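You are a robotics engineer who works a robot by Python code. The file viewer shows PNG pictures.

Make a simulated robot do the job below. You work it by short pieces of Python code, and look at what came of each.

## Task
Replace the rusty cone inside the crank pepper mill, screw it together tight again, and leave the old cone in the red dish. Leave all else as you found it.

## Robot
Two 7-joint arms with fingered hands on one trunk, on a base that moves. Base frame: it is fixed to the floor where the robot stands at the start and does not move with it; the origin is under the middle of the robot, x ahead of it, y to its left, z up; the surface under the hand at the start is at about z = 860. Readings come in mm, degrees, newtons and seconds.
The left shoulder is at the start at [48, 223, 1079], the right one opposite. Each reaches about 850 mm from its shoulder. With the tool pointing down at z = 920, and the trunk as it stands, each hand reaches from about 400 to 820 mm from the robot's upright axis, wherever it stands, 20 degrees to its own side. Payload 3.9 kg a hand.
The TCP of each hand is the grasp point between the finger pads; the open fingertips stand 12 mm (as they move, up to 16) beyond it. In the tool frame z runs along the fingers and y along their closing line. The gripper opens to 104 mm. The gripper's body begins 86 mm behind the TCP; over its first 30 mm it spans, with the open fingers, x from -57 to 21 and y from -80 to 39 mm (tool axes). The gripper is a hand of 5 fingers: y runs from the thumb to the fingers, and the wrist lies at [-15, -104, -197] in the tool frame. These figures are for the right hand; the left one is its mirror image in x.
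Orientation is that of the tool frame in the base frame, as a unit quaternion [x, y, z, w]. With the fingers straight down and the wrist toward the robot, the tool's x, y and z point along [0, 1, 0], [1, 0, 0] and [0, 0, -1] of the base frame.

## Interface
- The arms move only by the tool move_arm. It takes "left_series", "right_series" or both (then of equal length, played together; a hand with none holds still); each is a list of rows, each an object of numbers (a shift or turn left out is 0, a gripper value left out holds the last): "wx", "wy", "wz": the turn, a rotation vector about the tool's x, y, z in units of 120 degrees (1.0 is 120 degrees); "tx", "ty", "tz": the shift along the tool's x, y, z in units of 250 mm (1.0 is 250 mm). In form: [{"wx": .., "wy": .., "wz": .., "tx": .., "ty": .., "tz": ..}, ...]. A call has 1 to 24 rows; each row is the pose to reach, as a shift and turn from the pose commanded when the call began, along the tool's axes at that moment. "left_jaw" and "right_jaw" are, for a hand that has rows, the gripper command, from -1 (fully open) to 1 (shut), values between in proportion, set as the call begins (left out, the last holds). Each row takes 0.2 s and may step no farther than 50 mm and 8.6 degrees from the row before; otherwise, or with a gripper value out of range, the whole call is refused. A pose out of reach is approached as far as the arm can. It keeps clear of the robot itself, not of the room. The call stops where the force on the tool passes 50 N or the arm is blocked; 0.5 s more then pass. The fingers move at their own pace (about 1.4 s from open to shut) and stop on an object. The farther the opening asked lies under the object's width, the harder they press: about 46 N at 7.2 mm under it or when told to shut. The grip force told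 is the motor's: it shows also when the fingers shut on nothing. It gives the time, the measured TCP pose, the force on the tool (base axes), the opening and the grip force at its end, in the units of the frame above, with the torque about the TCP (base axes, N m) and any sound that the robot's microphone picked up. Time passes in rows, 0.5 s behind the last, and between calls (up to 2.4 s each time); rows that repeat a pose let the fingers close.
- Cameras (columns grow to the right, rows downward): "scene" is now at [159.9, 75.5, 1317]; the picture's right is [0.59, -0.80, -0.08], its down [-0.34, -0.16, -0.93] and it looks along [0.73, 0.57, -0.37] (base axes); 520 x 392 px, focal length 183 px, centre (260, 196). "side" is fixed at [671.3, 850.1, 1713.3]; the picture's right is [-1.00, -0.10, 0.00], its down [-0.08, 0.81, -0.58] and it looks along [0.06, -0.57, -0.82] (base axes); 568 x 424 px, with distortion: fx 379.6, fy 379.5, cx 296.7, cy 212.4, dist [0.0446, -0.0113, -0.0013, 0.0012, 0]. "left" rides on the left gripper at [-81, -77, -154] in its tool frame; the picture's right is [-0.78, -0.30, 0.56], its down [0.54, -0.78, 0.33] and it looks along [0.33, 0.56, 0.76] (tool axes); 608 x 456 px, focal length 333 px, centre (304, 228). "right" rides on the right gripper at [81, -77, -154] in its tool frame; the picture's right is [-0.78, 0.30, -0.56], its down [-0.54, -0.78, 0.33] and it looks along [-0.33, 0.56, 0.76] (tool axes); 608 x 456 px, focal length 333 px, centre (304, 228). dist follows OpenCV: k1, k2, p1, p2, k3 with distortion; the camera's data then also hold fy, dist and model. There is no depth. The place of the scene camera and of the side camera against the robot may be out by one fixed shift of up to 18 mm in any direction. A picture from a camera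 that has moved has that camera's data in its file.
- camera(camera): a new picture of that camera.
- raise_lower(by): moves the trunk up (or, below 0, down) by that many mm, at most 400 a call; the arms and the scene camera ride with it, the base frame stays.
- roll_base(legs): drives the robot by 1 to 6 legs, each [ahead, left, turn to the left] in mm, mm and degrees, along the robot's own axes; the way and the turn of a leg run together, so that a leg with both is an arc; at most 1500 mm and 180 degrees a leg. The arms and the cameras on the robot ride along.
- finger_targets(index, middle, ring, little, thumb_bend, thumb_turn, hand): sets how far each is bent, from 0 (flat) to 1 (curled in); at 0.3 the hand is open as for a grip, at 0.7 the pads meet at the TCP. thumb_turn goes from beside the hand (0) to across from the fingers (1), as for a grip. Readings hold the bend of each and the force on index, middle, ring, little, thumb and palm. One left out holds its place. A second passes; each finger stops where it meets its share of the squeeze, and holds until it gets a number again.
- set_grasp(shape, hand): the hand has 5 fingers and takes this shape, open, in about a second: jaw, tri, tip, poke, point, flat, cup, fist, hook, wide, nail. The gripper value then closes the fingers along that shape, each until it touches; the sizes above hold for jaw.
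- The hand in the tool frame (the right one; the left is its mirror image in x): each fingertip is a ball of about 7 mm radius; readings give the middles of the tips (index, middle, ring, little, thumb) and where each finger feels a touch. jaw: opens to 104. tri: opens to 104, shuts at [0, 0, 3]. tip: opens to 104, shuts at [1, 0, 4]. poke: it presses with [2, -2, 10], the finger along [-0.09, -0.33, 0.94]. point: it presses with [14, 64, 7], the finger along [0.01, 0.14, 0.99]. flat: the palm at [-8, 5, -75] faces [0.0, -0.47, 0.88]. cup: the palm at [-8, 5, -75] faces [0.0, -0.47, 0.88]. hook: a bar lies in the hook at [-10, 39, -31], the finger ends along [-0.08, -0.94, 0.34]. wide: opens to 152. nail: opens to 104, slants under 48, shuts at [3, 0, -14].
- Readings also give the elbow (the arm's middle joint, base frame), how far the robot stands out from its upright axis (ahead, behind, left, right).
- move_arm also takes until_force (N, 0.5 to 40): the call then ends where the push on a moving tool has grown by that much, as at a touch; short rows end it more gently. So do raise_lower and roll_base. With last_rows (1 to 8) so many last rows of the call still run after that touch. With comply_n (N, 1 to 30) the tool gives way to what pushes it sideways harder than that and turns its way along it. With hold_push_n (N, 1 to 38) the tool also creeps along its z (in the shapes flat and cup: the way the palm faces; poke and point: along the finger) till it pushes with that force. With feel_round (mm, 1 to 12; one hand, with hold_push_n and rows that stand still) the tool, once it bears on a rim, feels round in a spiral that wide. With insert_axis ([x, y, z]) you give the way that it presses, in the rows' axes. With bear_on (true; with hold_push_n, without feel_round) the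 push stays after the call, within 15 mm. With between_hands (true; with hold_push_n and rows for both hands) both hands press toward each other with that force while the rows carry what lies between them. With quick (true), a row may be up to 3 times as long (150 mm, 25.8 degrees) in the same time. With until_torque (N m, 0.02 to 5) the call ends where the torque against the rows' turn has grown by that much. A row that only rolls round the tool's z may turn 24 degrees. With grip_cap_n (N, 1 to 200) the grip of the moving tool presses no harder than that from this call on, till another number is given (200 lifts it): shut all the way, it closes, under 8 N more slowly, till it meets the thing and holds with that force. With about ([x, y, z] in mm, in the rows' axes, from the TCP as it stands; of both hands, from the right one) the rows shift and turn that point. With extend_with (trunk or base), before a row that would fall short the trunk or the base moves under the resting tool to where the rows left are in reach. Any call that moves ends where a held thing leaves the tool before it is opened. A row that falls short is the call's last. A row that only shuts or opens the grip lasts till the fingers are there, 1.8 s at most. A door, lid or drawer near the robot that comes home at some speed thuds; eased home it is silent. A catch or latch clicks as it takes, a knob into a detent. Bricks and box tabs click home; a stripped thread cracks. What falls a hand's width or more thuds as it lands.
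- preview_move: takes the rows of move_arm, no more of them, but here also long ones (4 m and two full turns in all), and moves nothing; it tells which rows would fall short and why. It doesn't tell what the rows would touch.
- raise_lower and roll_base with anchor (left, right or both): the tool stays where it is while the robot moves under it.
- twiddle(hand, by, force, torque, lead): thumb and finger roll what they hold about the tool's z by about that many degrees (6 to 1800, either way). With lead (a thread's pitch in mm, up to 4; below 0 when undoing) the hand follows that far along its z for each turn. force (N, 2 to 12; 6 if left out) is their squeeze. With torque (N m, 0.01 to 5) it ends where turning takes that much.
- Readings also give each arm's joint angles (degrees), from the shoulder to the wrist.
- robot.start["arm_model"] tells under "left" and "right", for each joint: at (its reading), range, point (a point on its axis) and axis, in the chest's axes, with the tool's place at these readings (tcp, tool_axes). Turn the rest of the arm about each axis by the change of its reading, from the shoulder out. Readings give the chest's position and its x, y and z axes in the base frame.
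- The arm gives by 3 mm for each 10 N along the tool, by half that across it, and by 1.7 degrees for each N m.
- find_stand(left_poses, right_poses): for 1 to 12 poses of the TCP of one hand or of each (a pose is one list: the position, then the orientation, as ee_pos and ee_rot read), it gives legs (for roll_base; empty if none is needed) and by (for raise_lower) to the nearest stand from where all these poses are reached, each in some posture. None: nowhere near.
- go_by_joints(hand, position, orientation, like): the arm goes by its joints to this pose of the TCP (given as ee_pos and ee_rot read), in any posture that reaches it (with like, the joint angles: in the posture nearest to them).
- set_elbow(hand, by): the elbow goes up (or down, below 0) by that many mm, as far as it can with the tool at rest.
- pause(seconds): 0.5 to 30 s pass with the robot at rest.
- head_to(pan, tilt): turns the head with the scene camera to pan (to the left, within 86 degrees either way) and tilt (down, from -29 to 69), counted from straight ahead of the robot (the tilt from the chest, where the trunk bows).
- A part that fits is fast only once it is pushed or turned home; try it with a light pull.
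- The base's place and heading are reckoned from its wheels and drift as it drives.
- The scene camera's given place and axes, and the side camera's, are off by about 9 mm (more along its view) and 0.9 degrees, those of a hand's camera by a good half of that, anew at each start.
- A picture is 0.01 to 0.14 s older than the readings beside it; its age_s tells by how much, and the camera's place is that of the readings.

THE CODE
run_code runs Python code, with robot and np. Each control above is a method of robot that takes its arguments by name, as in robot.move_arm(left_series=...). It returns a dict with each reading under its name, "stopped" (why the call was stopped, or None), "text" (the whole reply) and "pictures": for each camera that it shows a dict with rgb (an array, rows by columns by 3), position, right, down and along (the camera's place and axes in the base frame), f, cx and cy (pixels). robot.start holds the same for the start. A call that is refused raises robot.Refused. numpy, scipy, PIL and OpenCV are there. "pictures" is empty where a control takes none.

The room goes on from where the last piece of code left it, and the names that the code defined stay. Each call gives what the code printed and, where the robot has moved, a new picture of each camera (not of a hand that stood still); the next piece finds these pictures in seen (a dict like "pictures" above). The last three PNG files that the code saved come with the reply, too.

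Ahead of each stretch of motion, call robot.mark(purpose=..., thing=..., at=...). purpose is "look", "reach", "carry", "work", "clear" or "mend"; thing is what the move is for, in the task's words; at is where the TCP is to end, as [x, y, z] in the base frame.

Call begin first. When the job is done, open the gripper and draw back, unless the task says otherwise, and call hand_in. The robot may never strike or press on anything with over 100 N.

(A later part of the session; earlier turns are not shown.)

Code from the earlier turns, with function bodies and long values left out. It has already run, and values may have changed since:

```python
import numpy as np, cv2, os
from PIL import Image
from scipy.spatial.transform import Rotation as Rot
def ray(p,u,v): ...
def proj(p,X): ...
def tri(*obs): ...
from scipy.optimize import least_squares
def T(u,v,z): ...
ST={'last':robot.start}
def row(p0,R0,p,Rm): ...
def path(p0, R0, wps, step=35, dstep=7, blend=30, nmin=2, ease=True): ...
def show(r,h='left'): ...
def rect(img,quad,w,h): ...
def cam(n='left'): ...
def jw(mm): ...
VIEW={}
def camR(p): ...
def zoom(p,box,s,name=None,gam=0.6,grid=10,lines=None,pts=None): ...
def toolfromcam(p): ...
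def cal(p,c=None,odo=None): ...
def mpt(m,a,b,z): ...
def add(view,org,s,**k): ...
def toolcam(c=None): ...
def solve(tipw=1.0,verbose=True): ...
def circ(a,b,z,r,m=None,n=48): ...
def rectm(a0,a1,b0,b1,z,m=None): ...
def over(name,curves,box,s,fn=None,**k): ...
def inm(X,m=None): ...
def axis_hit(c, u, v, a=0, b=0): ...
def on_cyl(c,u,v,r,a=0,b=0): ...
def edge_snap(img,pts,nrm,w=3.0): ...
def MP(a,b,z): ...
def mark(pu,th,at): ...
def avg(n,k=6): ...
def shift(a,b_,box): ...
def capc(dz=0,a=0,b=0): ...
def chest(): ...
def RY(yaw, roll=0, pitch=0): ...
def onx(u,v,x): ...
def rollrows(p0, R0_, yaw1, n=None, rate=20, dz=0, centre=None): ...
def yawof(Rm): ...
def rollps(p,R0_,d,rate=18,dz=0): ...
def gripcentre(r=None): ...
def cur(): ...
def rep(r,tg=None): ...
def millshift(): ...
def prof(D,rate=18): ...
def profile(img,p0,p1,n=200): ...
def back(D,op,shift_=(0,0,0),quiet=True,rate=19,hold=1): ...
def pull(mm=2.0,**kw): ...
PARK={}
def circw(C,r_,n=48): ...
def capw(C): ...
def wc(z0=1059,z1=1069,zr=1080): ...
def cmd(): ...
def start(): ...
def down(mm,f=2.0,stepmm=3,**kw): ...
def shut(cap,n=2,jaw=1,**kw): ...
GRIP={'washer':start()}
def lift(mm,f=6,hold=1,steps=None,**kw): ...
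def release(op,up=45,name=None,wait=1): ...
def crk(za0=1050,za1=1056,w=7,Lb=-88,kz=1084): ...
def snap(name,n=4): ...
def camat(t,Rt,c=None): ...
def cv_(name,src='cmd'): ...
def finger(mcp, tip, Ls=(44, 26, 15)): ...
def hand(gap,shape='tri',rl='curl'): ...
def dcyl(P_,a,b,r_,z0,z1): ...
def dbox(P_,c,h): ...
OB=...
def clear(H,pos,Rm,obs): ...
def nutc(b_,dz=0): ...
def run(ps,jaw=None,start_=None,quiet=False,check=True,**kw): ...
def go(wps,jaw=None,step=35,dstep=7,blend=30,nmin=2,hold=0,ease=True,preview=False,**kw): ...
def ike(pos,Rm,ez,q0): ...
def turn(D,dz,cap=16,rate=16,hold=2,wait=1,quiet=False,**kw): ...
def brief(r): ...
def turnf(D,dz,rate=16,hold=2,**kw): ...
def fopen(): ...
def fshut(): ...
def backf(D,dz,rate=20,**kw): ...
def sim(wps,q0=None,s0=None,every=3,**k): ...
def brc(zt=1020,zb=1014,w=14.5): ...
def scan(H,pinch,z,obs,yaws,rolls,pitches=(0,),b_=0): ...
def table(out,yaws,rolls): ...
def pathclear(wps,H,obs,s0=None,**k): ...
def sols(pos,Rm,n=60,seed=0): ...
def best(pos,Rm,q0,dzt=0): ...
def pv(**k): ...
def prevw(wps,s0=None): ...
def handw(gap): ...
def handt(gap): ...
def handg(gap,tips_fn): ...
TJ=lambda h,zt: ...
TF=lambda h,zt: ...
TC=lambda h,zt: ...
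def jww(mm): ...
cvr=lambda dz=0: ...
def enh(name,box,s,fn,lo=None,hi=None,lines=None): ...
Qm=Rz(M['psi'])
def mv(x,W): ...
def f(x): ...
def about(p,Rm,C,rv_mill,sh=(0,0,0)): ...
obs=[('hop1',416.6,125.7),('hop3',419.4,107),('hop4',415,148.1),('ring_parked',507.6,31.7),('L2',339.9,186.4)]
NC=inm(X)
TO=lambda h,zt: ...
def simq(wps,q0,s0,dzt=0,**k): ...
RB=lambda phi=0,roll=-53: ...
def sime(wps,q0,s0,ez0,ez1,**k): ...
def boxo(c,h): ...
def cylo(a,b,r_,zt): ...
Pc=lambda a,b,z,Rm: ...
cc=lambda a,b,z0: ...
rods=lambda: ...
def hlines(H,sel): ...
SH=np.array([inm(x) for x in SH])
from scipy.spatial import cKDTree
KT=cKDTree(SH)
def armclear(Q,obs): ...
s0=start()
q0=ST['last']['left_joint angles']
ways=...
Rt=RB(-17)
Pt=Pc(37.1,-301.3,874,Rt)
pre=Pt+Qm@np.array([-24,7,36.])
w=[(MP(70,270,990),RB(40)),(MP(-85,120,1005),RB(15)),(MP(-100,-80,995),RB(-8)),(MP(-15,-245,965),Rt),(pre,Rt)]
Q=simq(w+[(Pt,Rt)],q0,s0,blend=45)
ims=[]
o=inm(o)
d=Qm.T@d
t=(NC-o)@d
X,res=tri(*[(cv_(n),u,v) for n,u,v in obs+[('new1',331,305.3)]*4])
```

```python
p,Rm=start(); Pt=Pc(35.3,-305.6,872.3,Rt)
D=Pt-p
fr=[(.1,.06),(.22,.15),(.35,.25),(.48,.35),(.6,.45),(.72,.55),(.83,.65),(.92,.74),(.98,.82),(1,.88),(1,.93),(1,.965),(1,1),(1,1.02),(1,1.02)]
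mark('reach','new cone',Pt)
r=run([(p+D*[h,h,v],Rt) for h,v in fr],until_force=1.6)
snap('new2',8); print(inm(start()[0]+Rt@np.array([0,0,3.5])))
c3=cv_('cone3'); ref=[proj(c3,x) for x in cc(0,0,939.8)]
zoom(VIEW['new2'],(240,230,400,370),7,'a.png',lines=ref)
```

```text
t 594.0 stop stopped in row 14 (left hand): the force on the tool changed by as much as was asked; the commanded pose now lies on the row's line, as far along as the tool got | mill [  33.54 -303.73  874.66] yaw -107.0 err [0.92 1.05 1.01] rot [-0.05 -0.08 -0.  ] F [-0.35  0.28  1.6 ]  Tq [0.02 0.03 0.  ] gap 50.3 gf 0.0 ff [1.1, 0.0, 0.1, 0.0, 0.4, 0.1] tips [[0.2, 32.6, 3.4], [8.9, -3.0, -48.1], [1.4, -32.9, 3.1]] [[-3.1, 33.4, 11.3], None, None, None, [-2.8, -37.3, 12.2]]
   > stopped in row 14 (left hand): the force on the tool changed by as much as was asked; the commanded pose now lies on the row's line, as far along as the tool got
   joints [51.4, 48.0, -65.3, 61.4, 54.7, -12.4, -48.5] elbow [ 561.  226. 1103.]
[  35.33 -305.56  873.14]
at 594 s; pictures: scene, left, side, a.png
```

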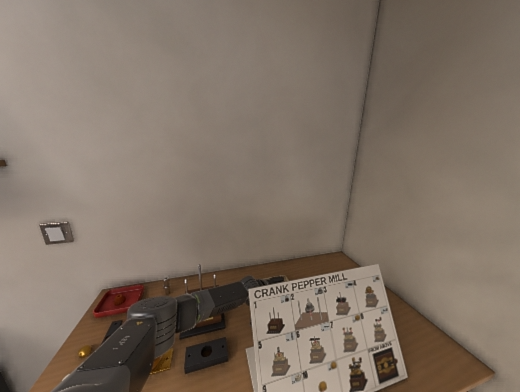

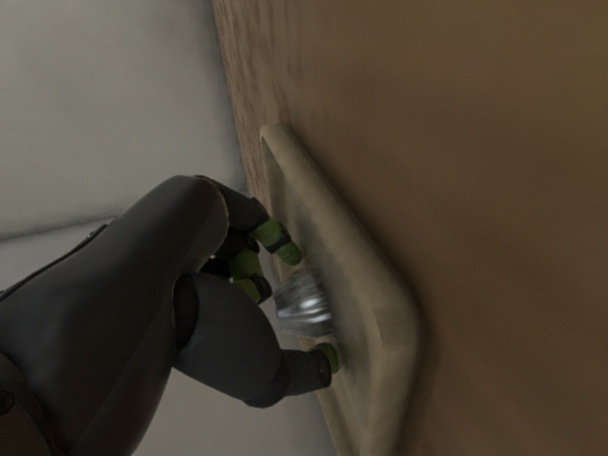

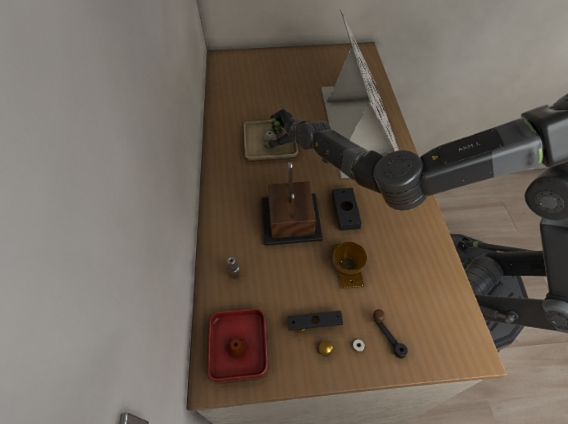

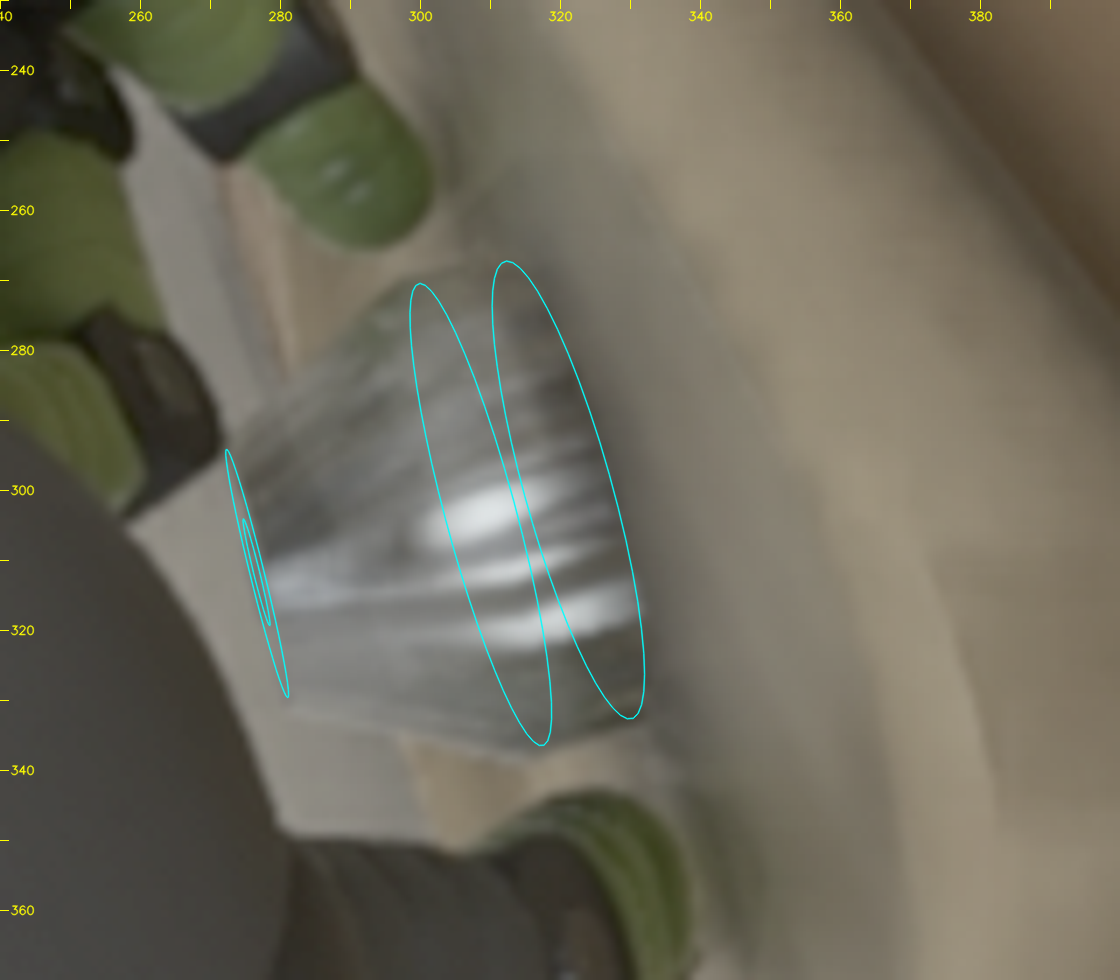

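```python
r=shut(12,n=4); snap('new3',6); GRIP['new']=start()
mark('carry','new cone',GRIP['cone'][0])
p,Rm=start()
r=run([(p+[0,0,h],Rm) for h in (2,8,20,34,44,44)]); snap('new4',8)
c5=VIEW['cone5']
zoom(VIEW['new4'],(240,230,400,370),7,'a.png',lines=ref)
```

```text
t 595.4 stop None | mill [  33.64 -303.99  875.06] yaw -107.1 F [ 0.22 -0.87  3.2 ] Fm [0.01 0.11 1.83] Tq [-0.02 -0.01  0.03] gap 32.1 gf 5.9 ff [12.2, 0.1, 0.0, 0.0, 10.4, 0.1] tips [[0.6, 22.3, 4.1], [8.2, -3.0, -49.8], [0.0, -26.3, 2.9]] [[-1.3, 19.3, 5.7], None, None, None, [0.2, -20.9, 2.9]]
t 596.9 stop None | mill [  33.35 -304.34  916.85] yaw -107.1 err [ 0.78  0.34 -2.35] rot [ 0.03 -0.02 -0.06] F [ 0.32 -0.89 -2.2 ]  Tq [0.03 0.04 0.  ] gap 33.0 gf 12.2 ff [11.1, 0.1, 0.0, 0.0, 11.1, 0.0] tips [[0.1, 20.1, 3.6], [8.4, -1.5, -59.2], [0.0, -26.3, 2.9]] [[0.3, 16.2, 3.7], None, None, None, [-0.1, -21.3, 2.4]]
   joints [53.4, 51.2, -63.1, 67.7, 53.3, -18.2, -46.4] elbow [ 573.  242. 1116.]
at 597 s; pictures: scene, left, side, a.png
```

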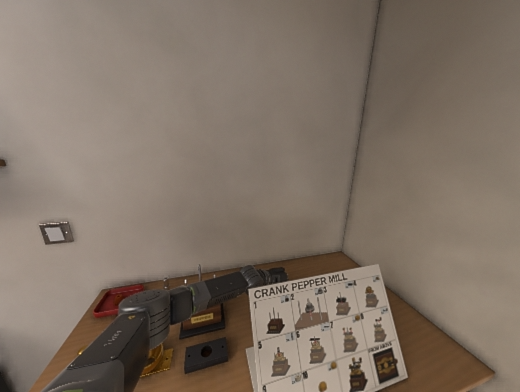

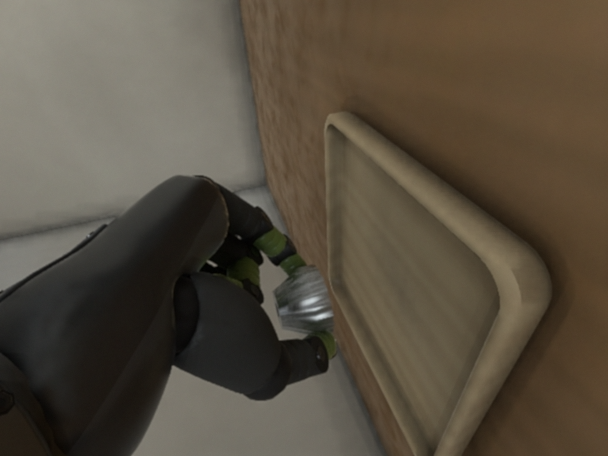

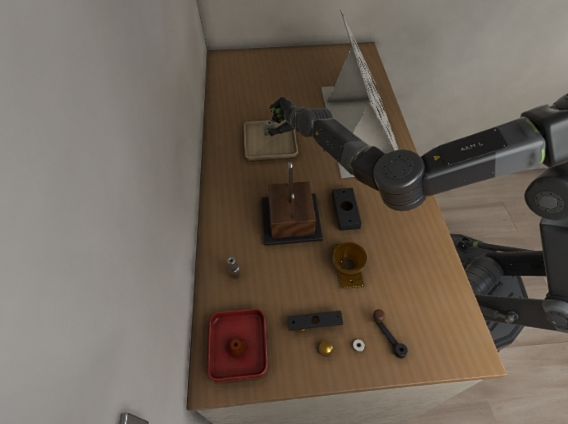

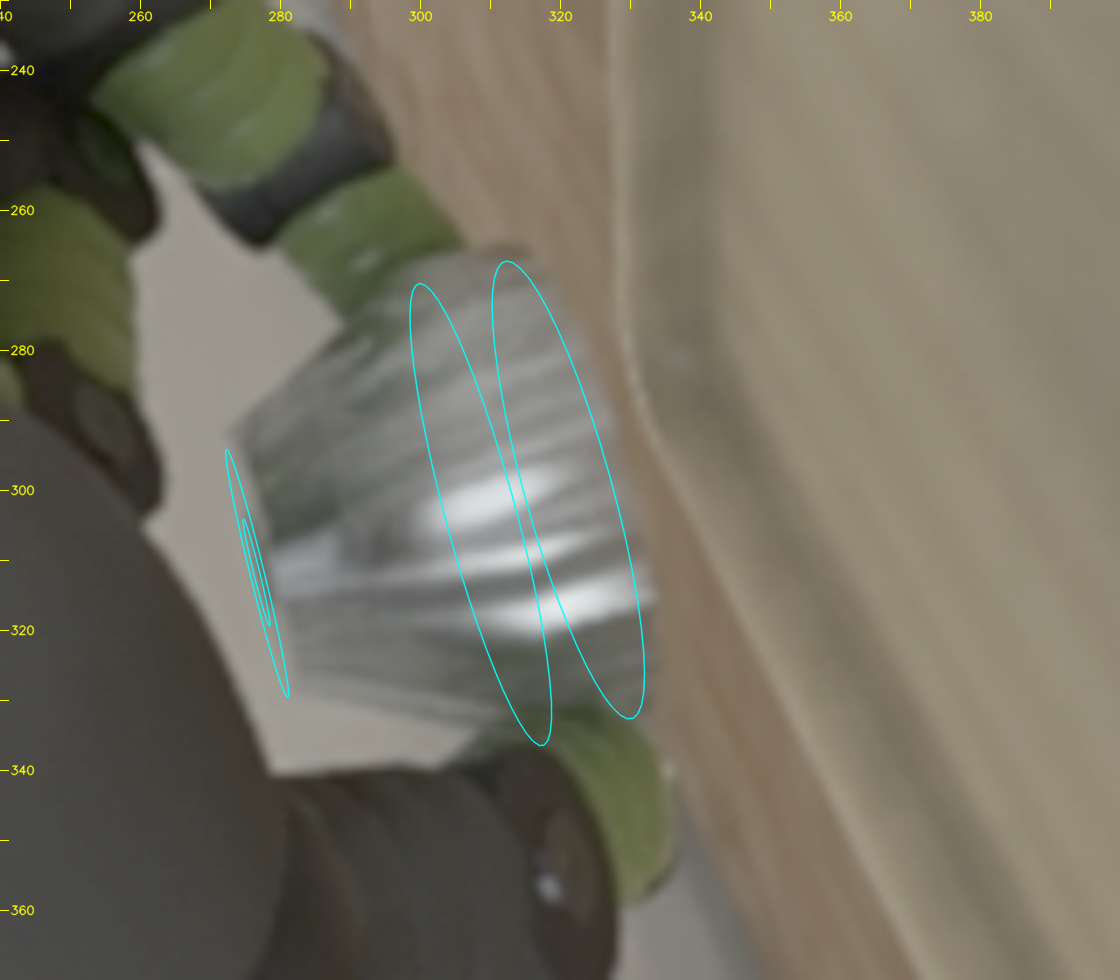

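```python
s0=start(); q0=ST['last']['left_joint angles']; pU,RU=GRIP['cone_up']
w=[(MP(25,-270,1040),RB(-14)),(MP(5,-110,1118),RB(-5)),(pU+[0,0,20],RU),(pU+[0,0,3],RU)]
Q=simq(w+[GRIP['cone']],q0,s0,blend=[45,40,12,3]); print(Q[::2].round(0).astype(int)); print(armclear(Q,['sheet']),armclear(Q,['rod','rodL','rodR']))
res=pathclear(w[:3],handg(38,TO),['rod','rodL','rodR','box','sheet'],blend=[45,40,12])
if min(x[0][0] for x in res)>20 and Q[:,7].max()<1:
    r=go(w,step=32,blend=[45,40,12],hold=3); snap('new5',10)
    ims=[zoom(VIEW[n],(260,245,400,350),8) for n in ('cone5','new5')]; Image.fromarray(ims[0]).save('a.png'); Image.fromarray(ims[1]).save('b.png')
```

```text
[[  54   52  -62   70   53  -20  -45    0  571  245 1122  708  -19 1064]
 [  56   58  -59   79   51  -28  -40    0  577  270 1144  701   -5 1122]
 [  58   65  -57   89   51  -35  -36    0  578  305 1169  690   24 1177]
 [  56   76  -55   99   51  -37  -30    0  567  357 1197  674   73 1208]
 [  56   87  -55  107   54  -37  -25    0  545  405 1232  659  125 1236]
 [  55   99  -58  112   56  -31  -21    0  510  451 1271  646  181 1248]
 [  56  111  -65  116   56  -23  -18    0  468  484 1304  634  238 1245]
 [  66  107  -83  115   34  -20   -3    0  477  482 1276  634  241 1180]
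 [  80  103 -106  111    8  -18   18    0  490  474 1246  634  241 1115]
 [  89  100 -120  108   -8  -18   32    0  498  465 1233  634  241 1080]]
(124, 'sheet') (81, 'rodR')
min clear ((27.0, 'rod', 'thumb'), array([  -1.,  -25., 1116.]))
t 601.6 stop None | mill [  -3.03   -0.41 1097.65] yaw -90.1 err [-0.02  0.64 -0.8 ] rot [-0.12  0.35 -0.07] F [-0.81 -0.44 -2.  ] Fm [-0.13 -0.2  -1.56] Tq [ 0.04  0.   -0.03] gap 33.2 gf 11.9 ff [11.0, 0.0, 0.0, 0.1, 11.1, 0.0] tips [[-0.8, 20.6, 3.6], [8.4, -1.5, -59.2], [0.0, -26.3, 2.9]] [[-1.3, 17.3, 3.4], None, None, None, [-1.0, -21.2, 2.7]]
   joints [54.7, 110.8, -66.5, 116.5, 51.0, -21.6, -13.5] elbow [ 471.  484. 1303.]
at 602 s; pictures: scene, left, side, a.png, b.png
```

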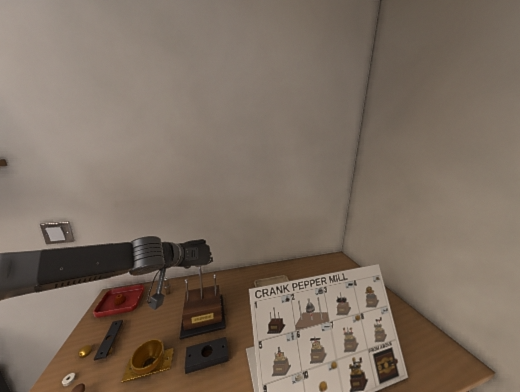

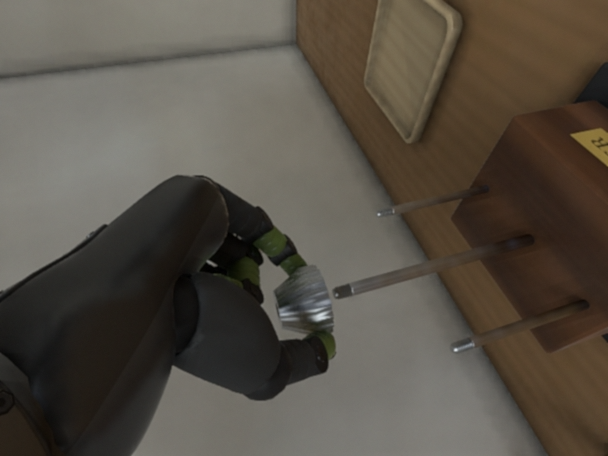

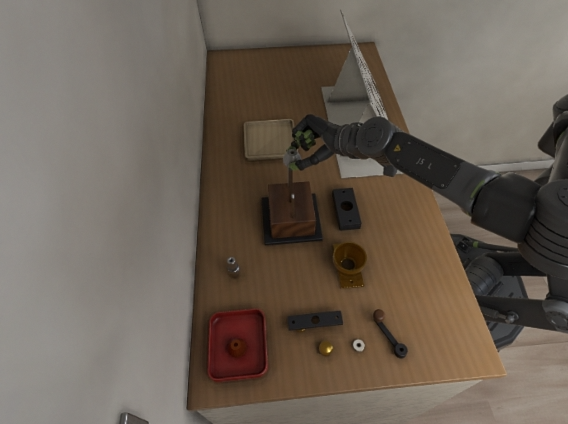

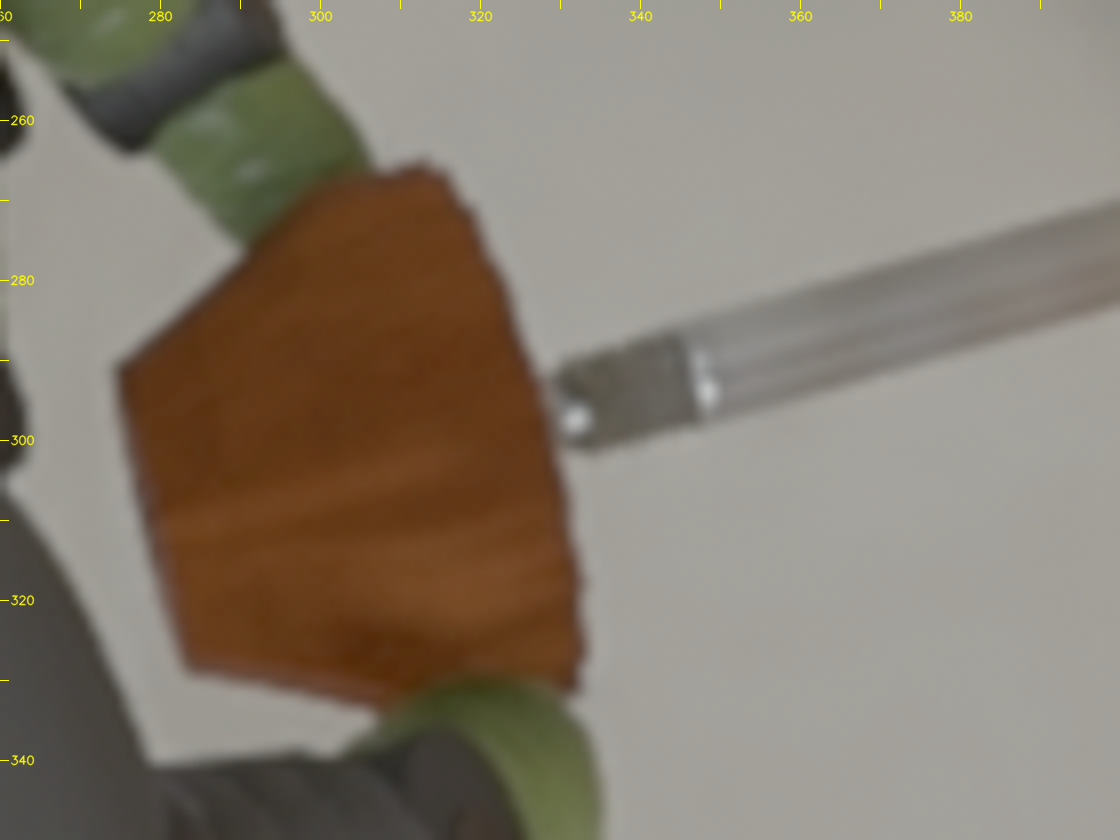

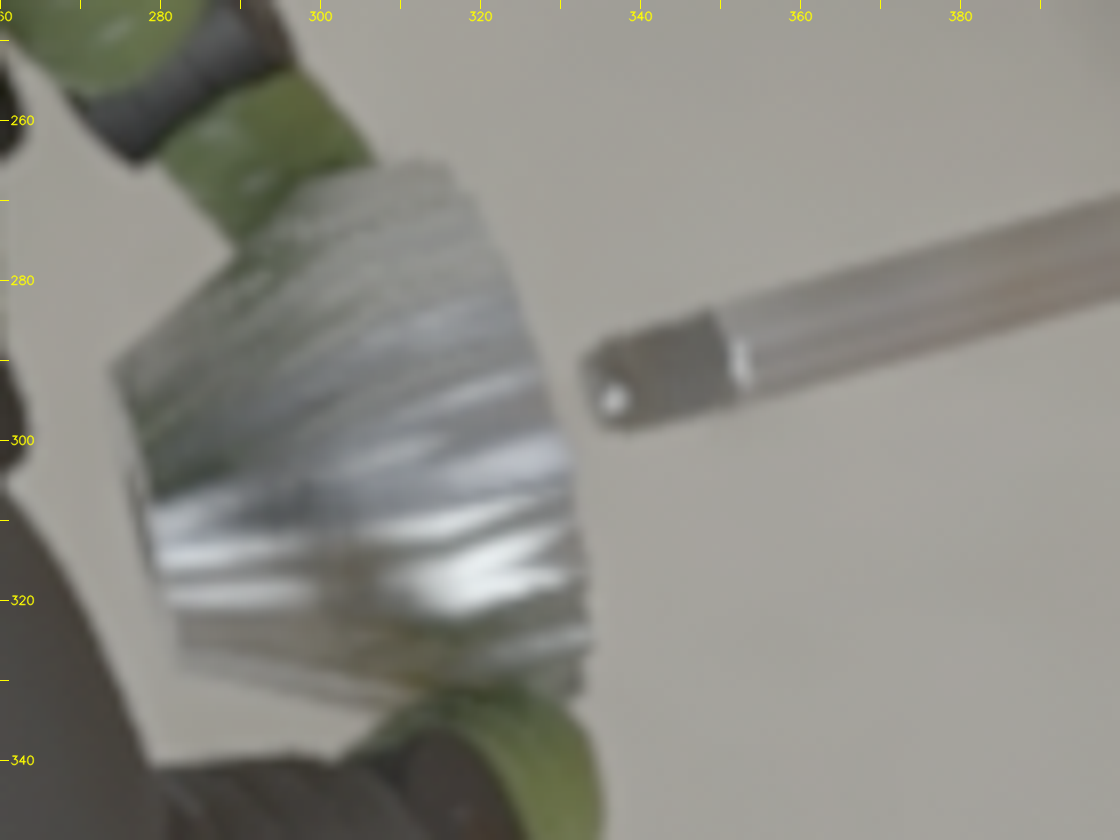

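```python
p,Rm=start(); sh=Qm@np.array([-0.3,-0.75,0])
mark('work','new cone',GRIP['cone'][0]+sh)
r=run([(p+sh*min(1,(i+1)/2)-[0,0,h],Rm) for i,h in enumerate((1,3,5,7,9,11,13,16,20,25,30,35,40))],until_force=2)
snap('new6',6); zoom(VIEW['new6'],(240,230,400,370),7,'a.png',lines=ref)
```

```text
t 603.5 stop stopped in row 7 (left hand): the force on the tool changed by as much as was asked; the commanded pose now lies on the row's line, as far along as the tool got | mill [  -4.03   -2.11 1089.56] yaw -90.1 err [-0.83 -0.34 31.01] rot [-0.1   0.39 -0.05] F [ 1.63 -0.04 -1.7 ]  Tq [-0.01  0.03  0.  ] gap 33.2 gf 12.1 ff [11.4, 0.1, 0.0, 0.0, 11.3, 0.0] tips [[-0.8, 20.6, 3.6], [8.4, -1.5, -59.2], [0.0, -26.3, 2.9]] [[-0.9, 17.1, 3.6], None, None, None, [0.7, -20.7, 2.6]]
   > stopped in row 7 (left hand): the force on the tool changed by as much as was asked; the commanded pose now lies on the row's line, as far along as the tool got
   joints [55.8, 109.9, -68.6, 116.4, 47.8, -21.5, -11.2] elbow [ 469.  484. 1300.]
at 604 s; pictures: scene, left, side, a.png
```

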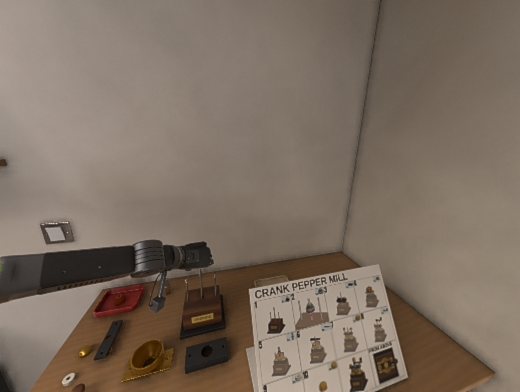

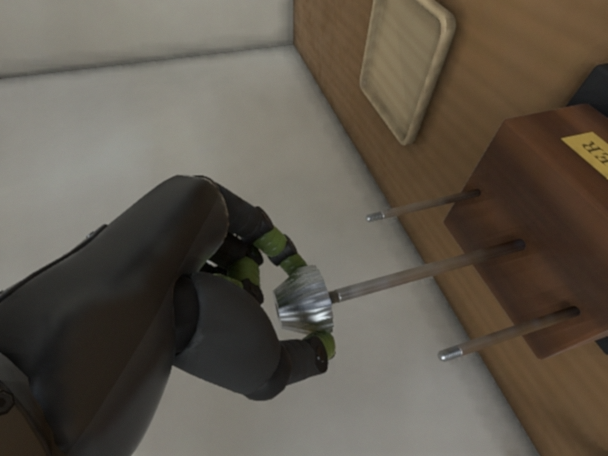

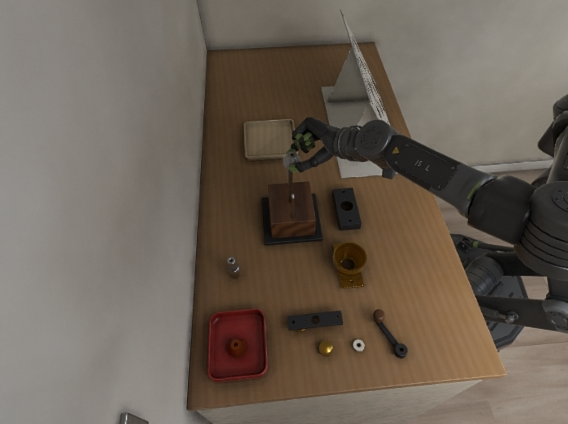

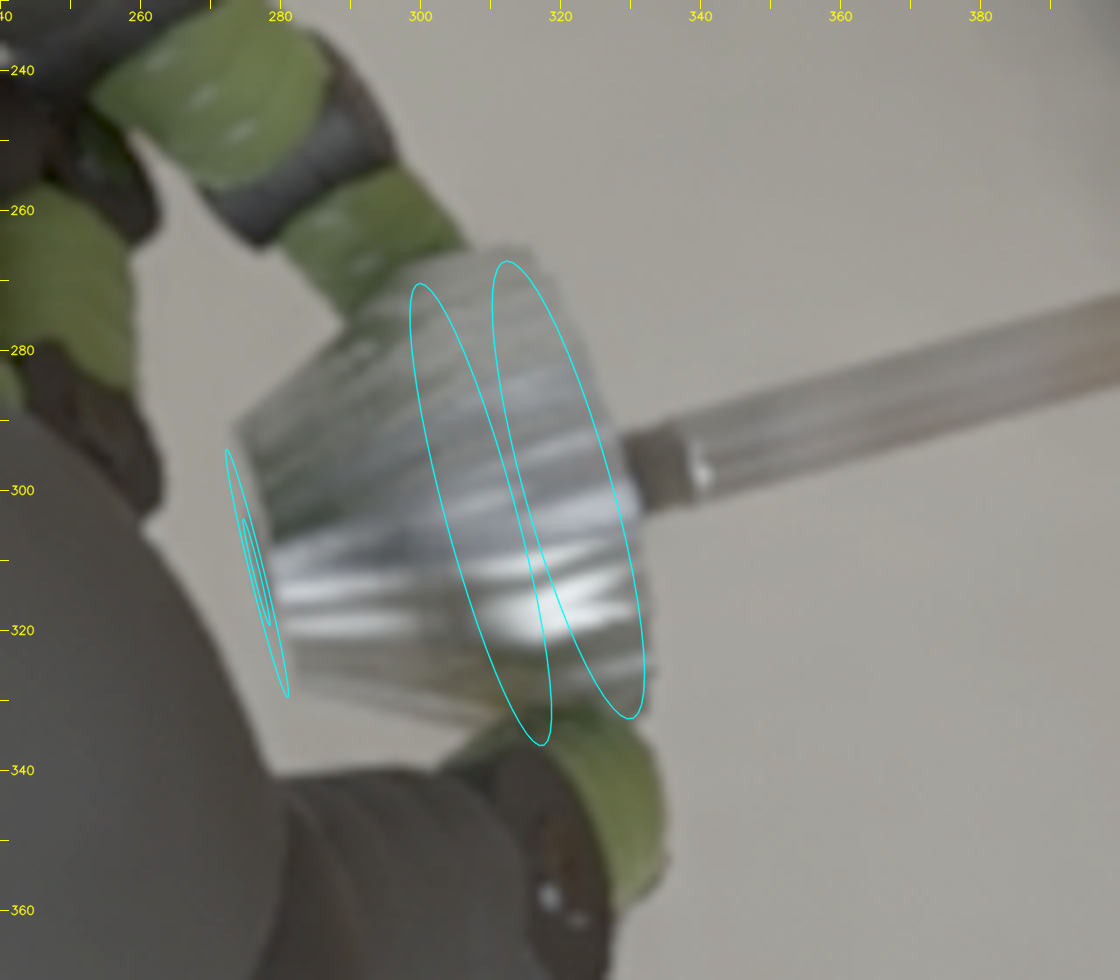

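```python
p,Rm=start(); print(inm(p)); sh=Qm@np.array([1.0,0.55,0])
r=run([(p+sh-[0,0,h],Rm) for i,h in enumerate((0,1,2.5,4.5,7,10,14,19,24,29,34))],until_force=2.5)
snap('new7',6); zoom(VIEW['new7'],(240,230,400,370),7,'a.png',lines=ref)
```

```text
[  -3.21   -1.72 1089.7 ]
t 604.9 stop stopped in row 5 (left hand): the force on the tool changed by as much as was asked; the commanded pose now lies on the row's line, as far along as the tool got | mill [  -4.01   -1.59 1089.15] yaw -90.1 err [-1.81 -0.42 33.45] rot [-0.12  0.39 -0.05] F [ 0.77  0.24 -0.6 ]  Tq [-0.03  0.02  0.01] gap 33.2 gf 12.5 ff [11.4, 0.0, 0.0, 0.0, 11.2, 0.0] tips [[-0.8, 20.6, 3.6], [8.4, -1.5, -59.2], [1.4, -26.5, 3.2]] [[0.4, 17.4, 4.3], None, None, None, [0.7, -21.2, 2.8]]
   > stopped in row 5 (left hand): the force on the tool changed by as much as was asked; the commanded pose now lies on the row's line, as far along as the tool got
   joints [55.8, 110.0, -68.7, 116.4, 47.6, -21.3, -11.0] elbow [ 469.  484. 1300.]
at 605 s; pictures: scene, side, a.png
```

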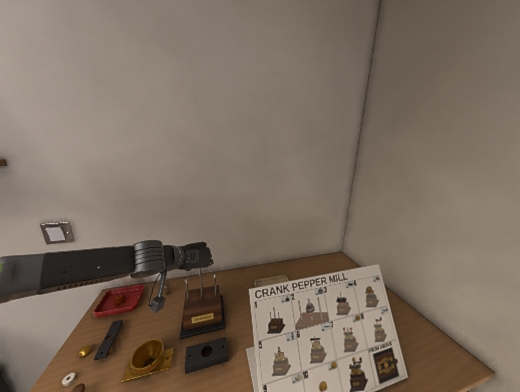

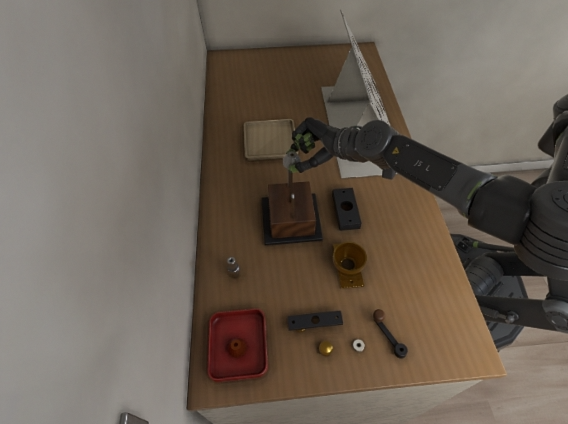

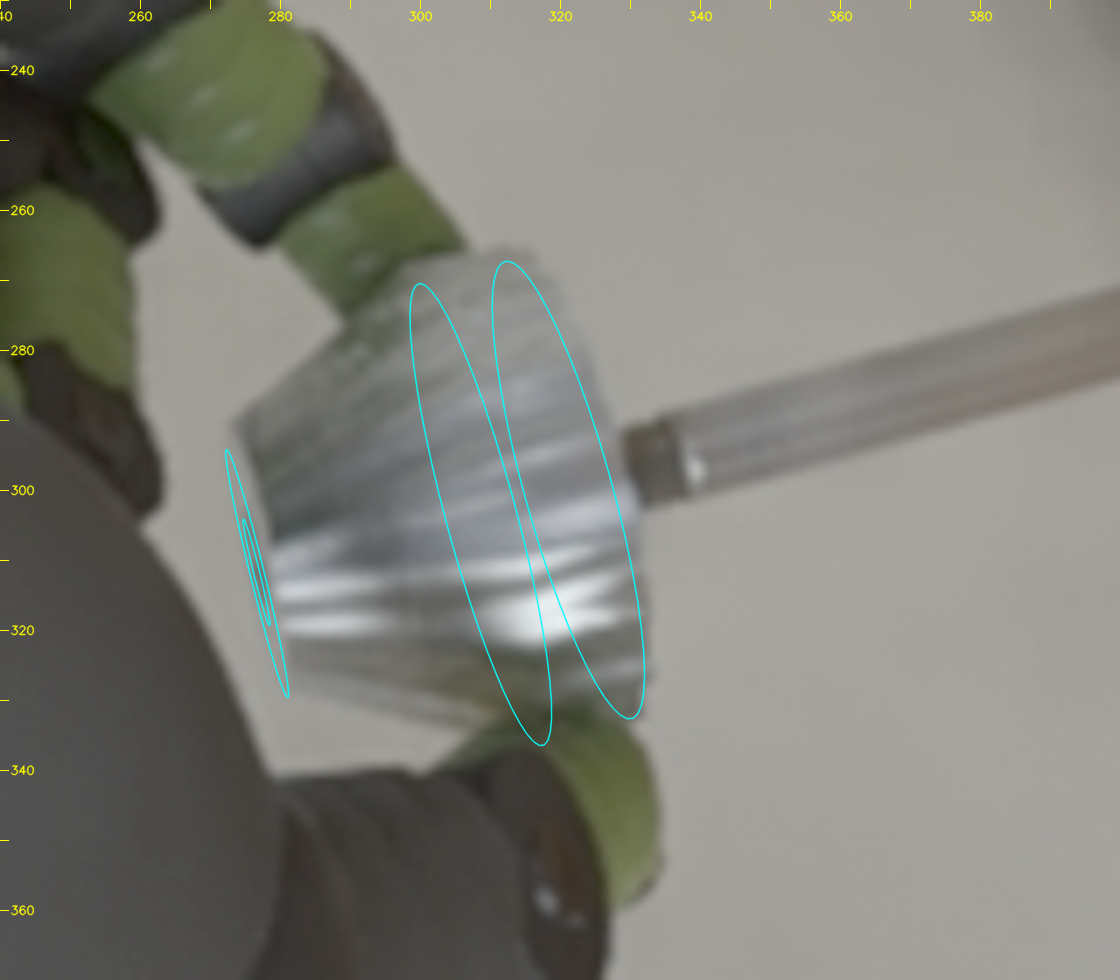

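```python
snap('new7',16)
def gray(n): return VIEW[n]['rgb'].astype(np.float32).mean(2)
def track(n0,n1,pt,guess,h=9):
    A=gray(n0);B=gray(n1); 
    T_=cv2.getRectSubPix(A,(2*h+1,2*h+1),(float(pt[0]),float(pt[1]))); T_=T_-T_.mean()
    def f(x):
        P_=cv2.getRectSubPix(B,(2*h+1,2*h+1),(float(x[0]),float(x[1]))); P_=P_-P_.mean(); return (P_/np.linalg.norm(P_)-T_/np.linalg.norm(T_)).ravel()
    bst=min(((np.sum(f(np.array(guess)+[i,j])**2),i,j) for i in range(-3,4) for j in range(-3,4)))
    s=least_squares(f,np.array(guess,float)+bst[1:],diff_step=None,x_scale=1,jac=lambda x:np.stack([(f(x+[.3,0])-f(x-[.3,0]))/.6,(f(x+[0,.3])-f(x-[0,.3]))/.6],1)); return s.x,1-s.cost
def relfit(n0,n1,W,h=9,rot=0.15,verbose=True):
    c0=cv_(n0);c1=cv_(n1); W=np.array(W); a0=proj(c0,W); a1=proj(c1,W); ms=[track(n0,n1,p_,g_,h) for p_,g_ in zip(a0,a1)]
    m=np.array([x[0] for x in ms]); t1,R1=VIEW[n1]['cmd']
    def f(x): return np.r_[((proj(camat(t1+Qm@x[:3],Rot.from_rotvec(np.radians(Qm@x[3:])).as_matrix()@R1),W)-m)/.2).ravel(),x[3:]/rot]
    s=least_squares(f,np.zeros(6),loss='soft_l1')
    if verbose: print('ncc',[round(x[1],2) for x in ms]); print('res',(s.fun[:-3]*.2).round(1))
    print('offset of true pose vs cmd (relative to',n0,')',s.x.round(2),'sd',np.sqrt(np.diag(np.linalg.inv(s.jac.T@s.jac))).round(2)); return s.x
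W=[MP(0,-47.9,1026),MP(0,47.9,1026),MP(0,0,1068),MP(0,-47.9,941),MP(0,47.9,941),MP(0,0,941),MP(55,-62,940),MP(55,62,940),MP(-55,-62,940),MP(112,-225,877),MP(115,-372,877)]
x=relfit('cone5','new7',W,h=7,rot=0.5); print(inm(VIEW['cone5']['cmd'][0]),inm(VIEW['new7']['cmd'][0]))
x=relfit('cone5','new5',W,h=7,rot=0.5); print(inm(VIEW['new5']['cmd'][0]))
A=zoom(VIEW['cone5'],(265,255,345,345),10,gam=1);B=zoom(VIEW['new7'],(265,255,345,345),10,gam=1)
B=np.clip((B.astype(float)-50)*3,0,255).astype(np.uint8);A=np.clip((A.astype(float)-20)*2,0,255).astype(np.uint8)
Image.fromarray(np.hstack([A,B])).save('a.png')
```

```text
ncc [np.float32(0.95), np.float32(0.99), np.float32(0.98), np.float32(0.98), np.float32(0.99), np.float32(0.98), np.float32(0.99), np.float32(0.99), np.float32(0.98), np.float32(0.98), np.float32(0.96)]
res [ 0.  -0.1 -0.   0.   0.1  0.  -0.   0.1 -0.1 -0.1  0.3 -0.   0.1 -0.
 -0.1  0.2 -0.3 -0.2  0.5  0.2 -0.2 -0.2]
offset of true pose vs cmd (relative to cone5 ) [-0.82 -0.02  0.3  -0.22  0.32 -0.26] sd [0.26 0.1  0.11 0.04 0.08 0.05]
[  -3.01   -1.05 1095.45] [  -2.28   -1.21 1089.45]
ncc [np.float32(0.98), np.float32(0.99), np.float32(0.97), np.float32(0.91), np.float32(0.99), np.float32(0.99), np.float32(1.0), np.float32(0.99), np.float32(0.98), np.float32(0.97), np.float32(0.95)]
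res [-0.1  0.1 -0.1  0.2  0.2  0.1  0.5 -0.5 -0.3  0.   0.1 -0.  -0.2 -0.1
 -0.  -0.1  0.1 -0.2  0.3  0.1 -0.1  0.3]
offset of true pose vs cmd (relative to cone5 ) [-0.47  0.9   0.3  -0.13  0.43 -0.15] sd [0.25 0.11 0.14 0.04 0.07 0.05]
[  -2.9    -1.02 1098.55]
at 605 s; pictures: scene, side, a.png
```

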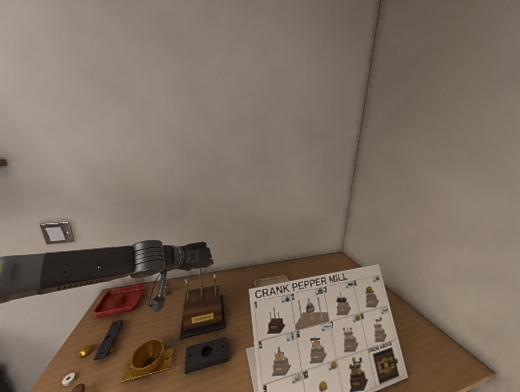

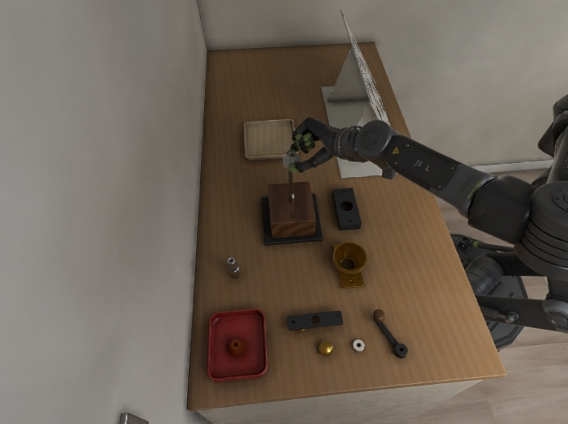

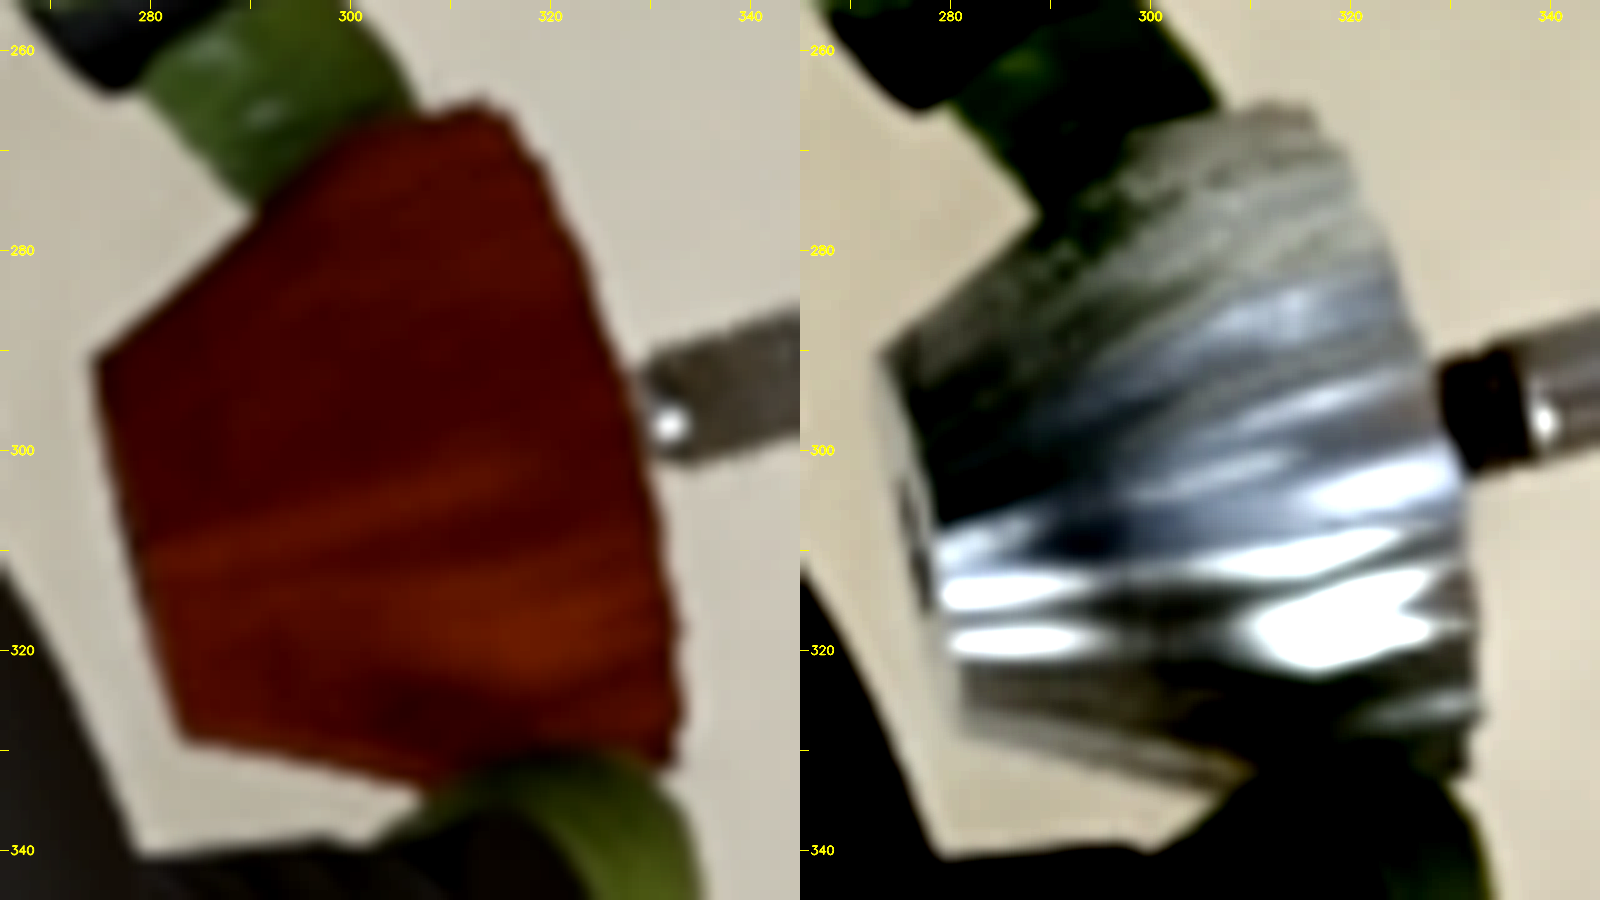

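```python
p,Rm=start(); sh=Qm@np.array([1.6,-0.55,0])
r=run([(p+sh-[0,0,h],Rm) for i,h in enumerate((-0.5,0,1,2.5,4.5,7,10,14,19,24,29,34))],until_force=3.2)
snap('new8',6); zoom(VIEW['new8'],(240,230,400,370),7,'a.png',lines=ref); print(inm(start()[0]))
```

```text
t 607.9 stop None | mill [  -0.68   -1.48 1055.83] yaw -90.1 err [-0.    0.28  0.38] rot [-0.14  0.33 -0.11] F [-0.16 -1.19 -0.2 ]  Tq [-0.    0.03  0.01] gap 32.6 gf 11.6 ff [11.5, 0.0, 0.1, 0.1, 11.1, 0.0] tips [[-0.8, 20.6, 3.6], [8.4, -1.5, -59.2], [-0.4, -26.4, 2.8]] [[-0.9, 16.8, 3.4], None, None, None, [-1.6, -21.0, 2.9]]
   joints [60.3, 107.5, -77.6, 115.1, 36.2, -19.7, -3.0] elbow [ 479.  483. 1286.]
[  -0.75   -1.74 1055.45]
at 608 s; pictures: scene, left, side, a.png
```

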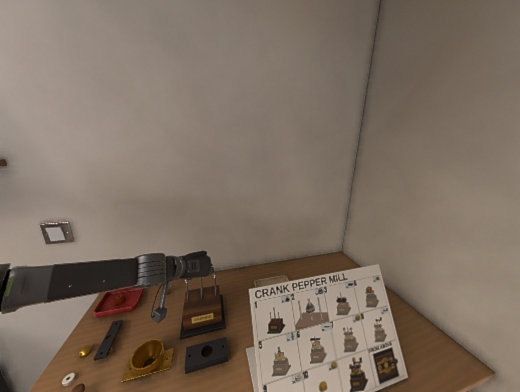

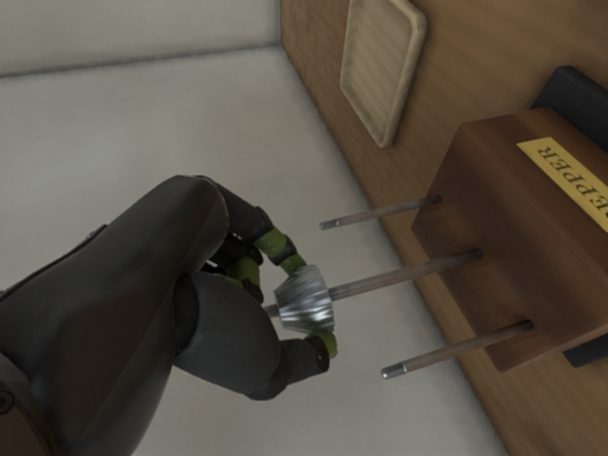

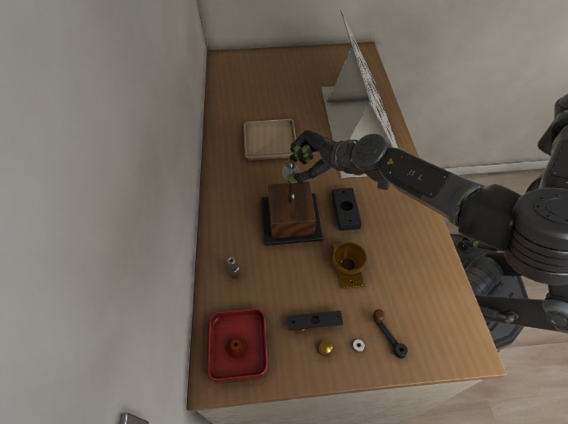

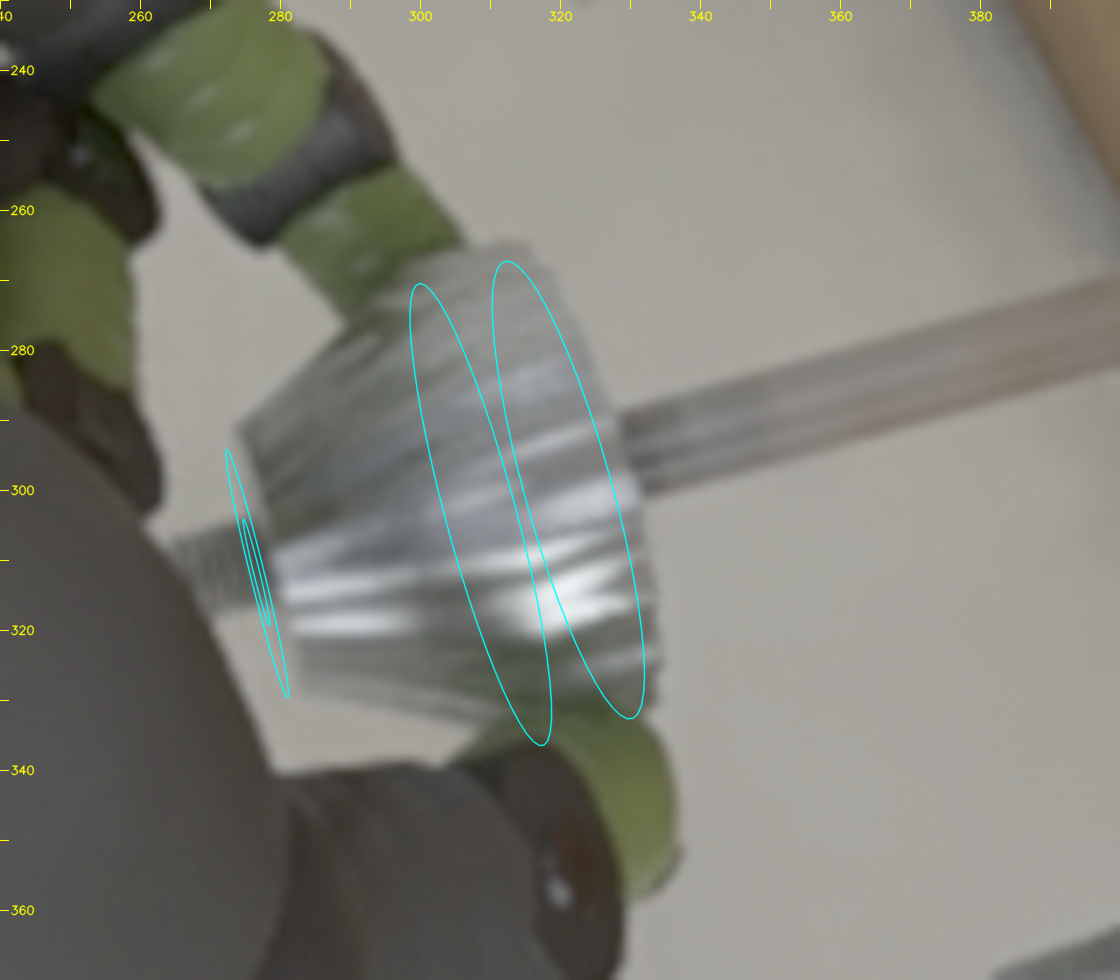

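```python
p,Rm=start(); sh=Qm@np.array([-0.6,-0.2,0])
hs=list(np.arange(5,101,5))+[103,105.5,107.5,108.5]
r=run([(p+sh*min(1,(i+1)/3)-[0,0,h],Rm) for i,h in enumerate(hs)],until_force=3)
snap('new9',6); over('new9',cc(0,0,939.8),(200,190,420,400),5,'a.png'); print(inm(start()[0]),inm(GRIP['cone'][0])); millshift()
```

```text
t 613.2 stop stopped in row 24 (left hand): the force on the tool changed by as much as was asked; the commanded pose now lies on the row's line, as far along as the tool got | mill [ -0.45  -2.1  949.66] yaw -90.1 err [ 0.91 -0.16  2.71] rot [-0.12  0.31 -0.11] F [ 0.82 -0.48 -1.5 ]  Tq [ 0.02  0.01 -0.02] gap 32.9 gf 12.0 ff [11.3, 0.0, 0.0, 0.0, 10.8, 0.0] tips [[-0.8, 20.6, 3.6], [8.4, -1.5, -59.2], [0.5, -26.6, 3.1]] [[-0.7, 16.4, 4.6], None, None, None, [-0.8, -21.2, 2.9]]
   > stopped in row 24 (left hand): the force on the tool changed by as much as was asked; the commanded pose now lies on the row's line, as far along as the tool got
   joints [81.7, 99.9, -113.1, 108.6, -8.7, -18.3, 34.3] elbow [ 501.  464. 1237.]
[ -1.34  -2.07 949.8 ] [ -2.92  -1.12 949.4 ]
mill shift px [0.03 0.01 1.  ] [0.12 0.04 0.92]
at 613 s; pictures: scene, left, side, a.png
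```

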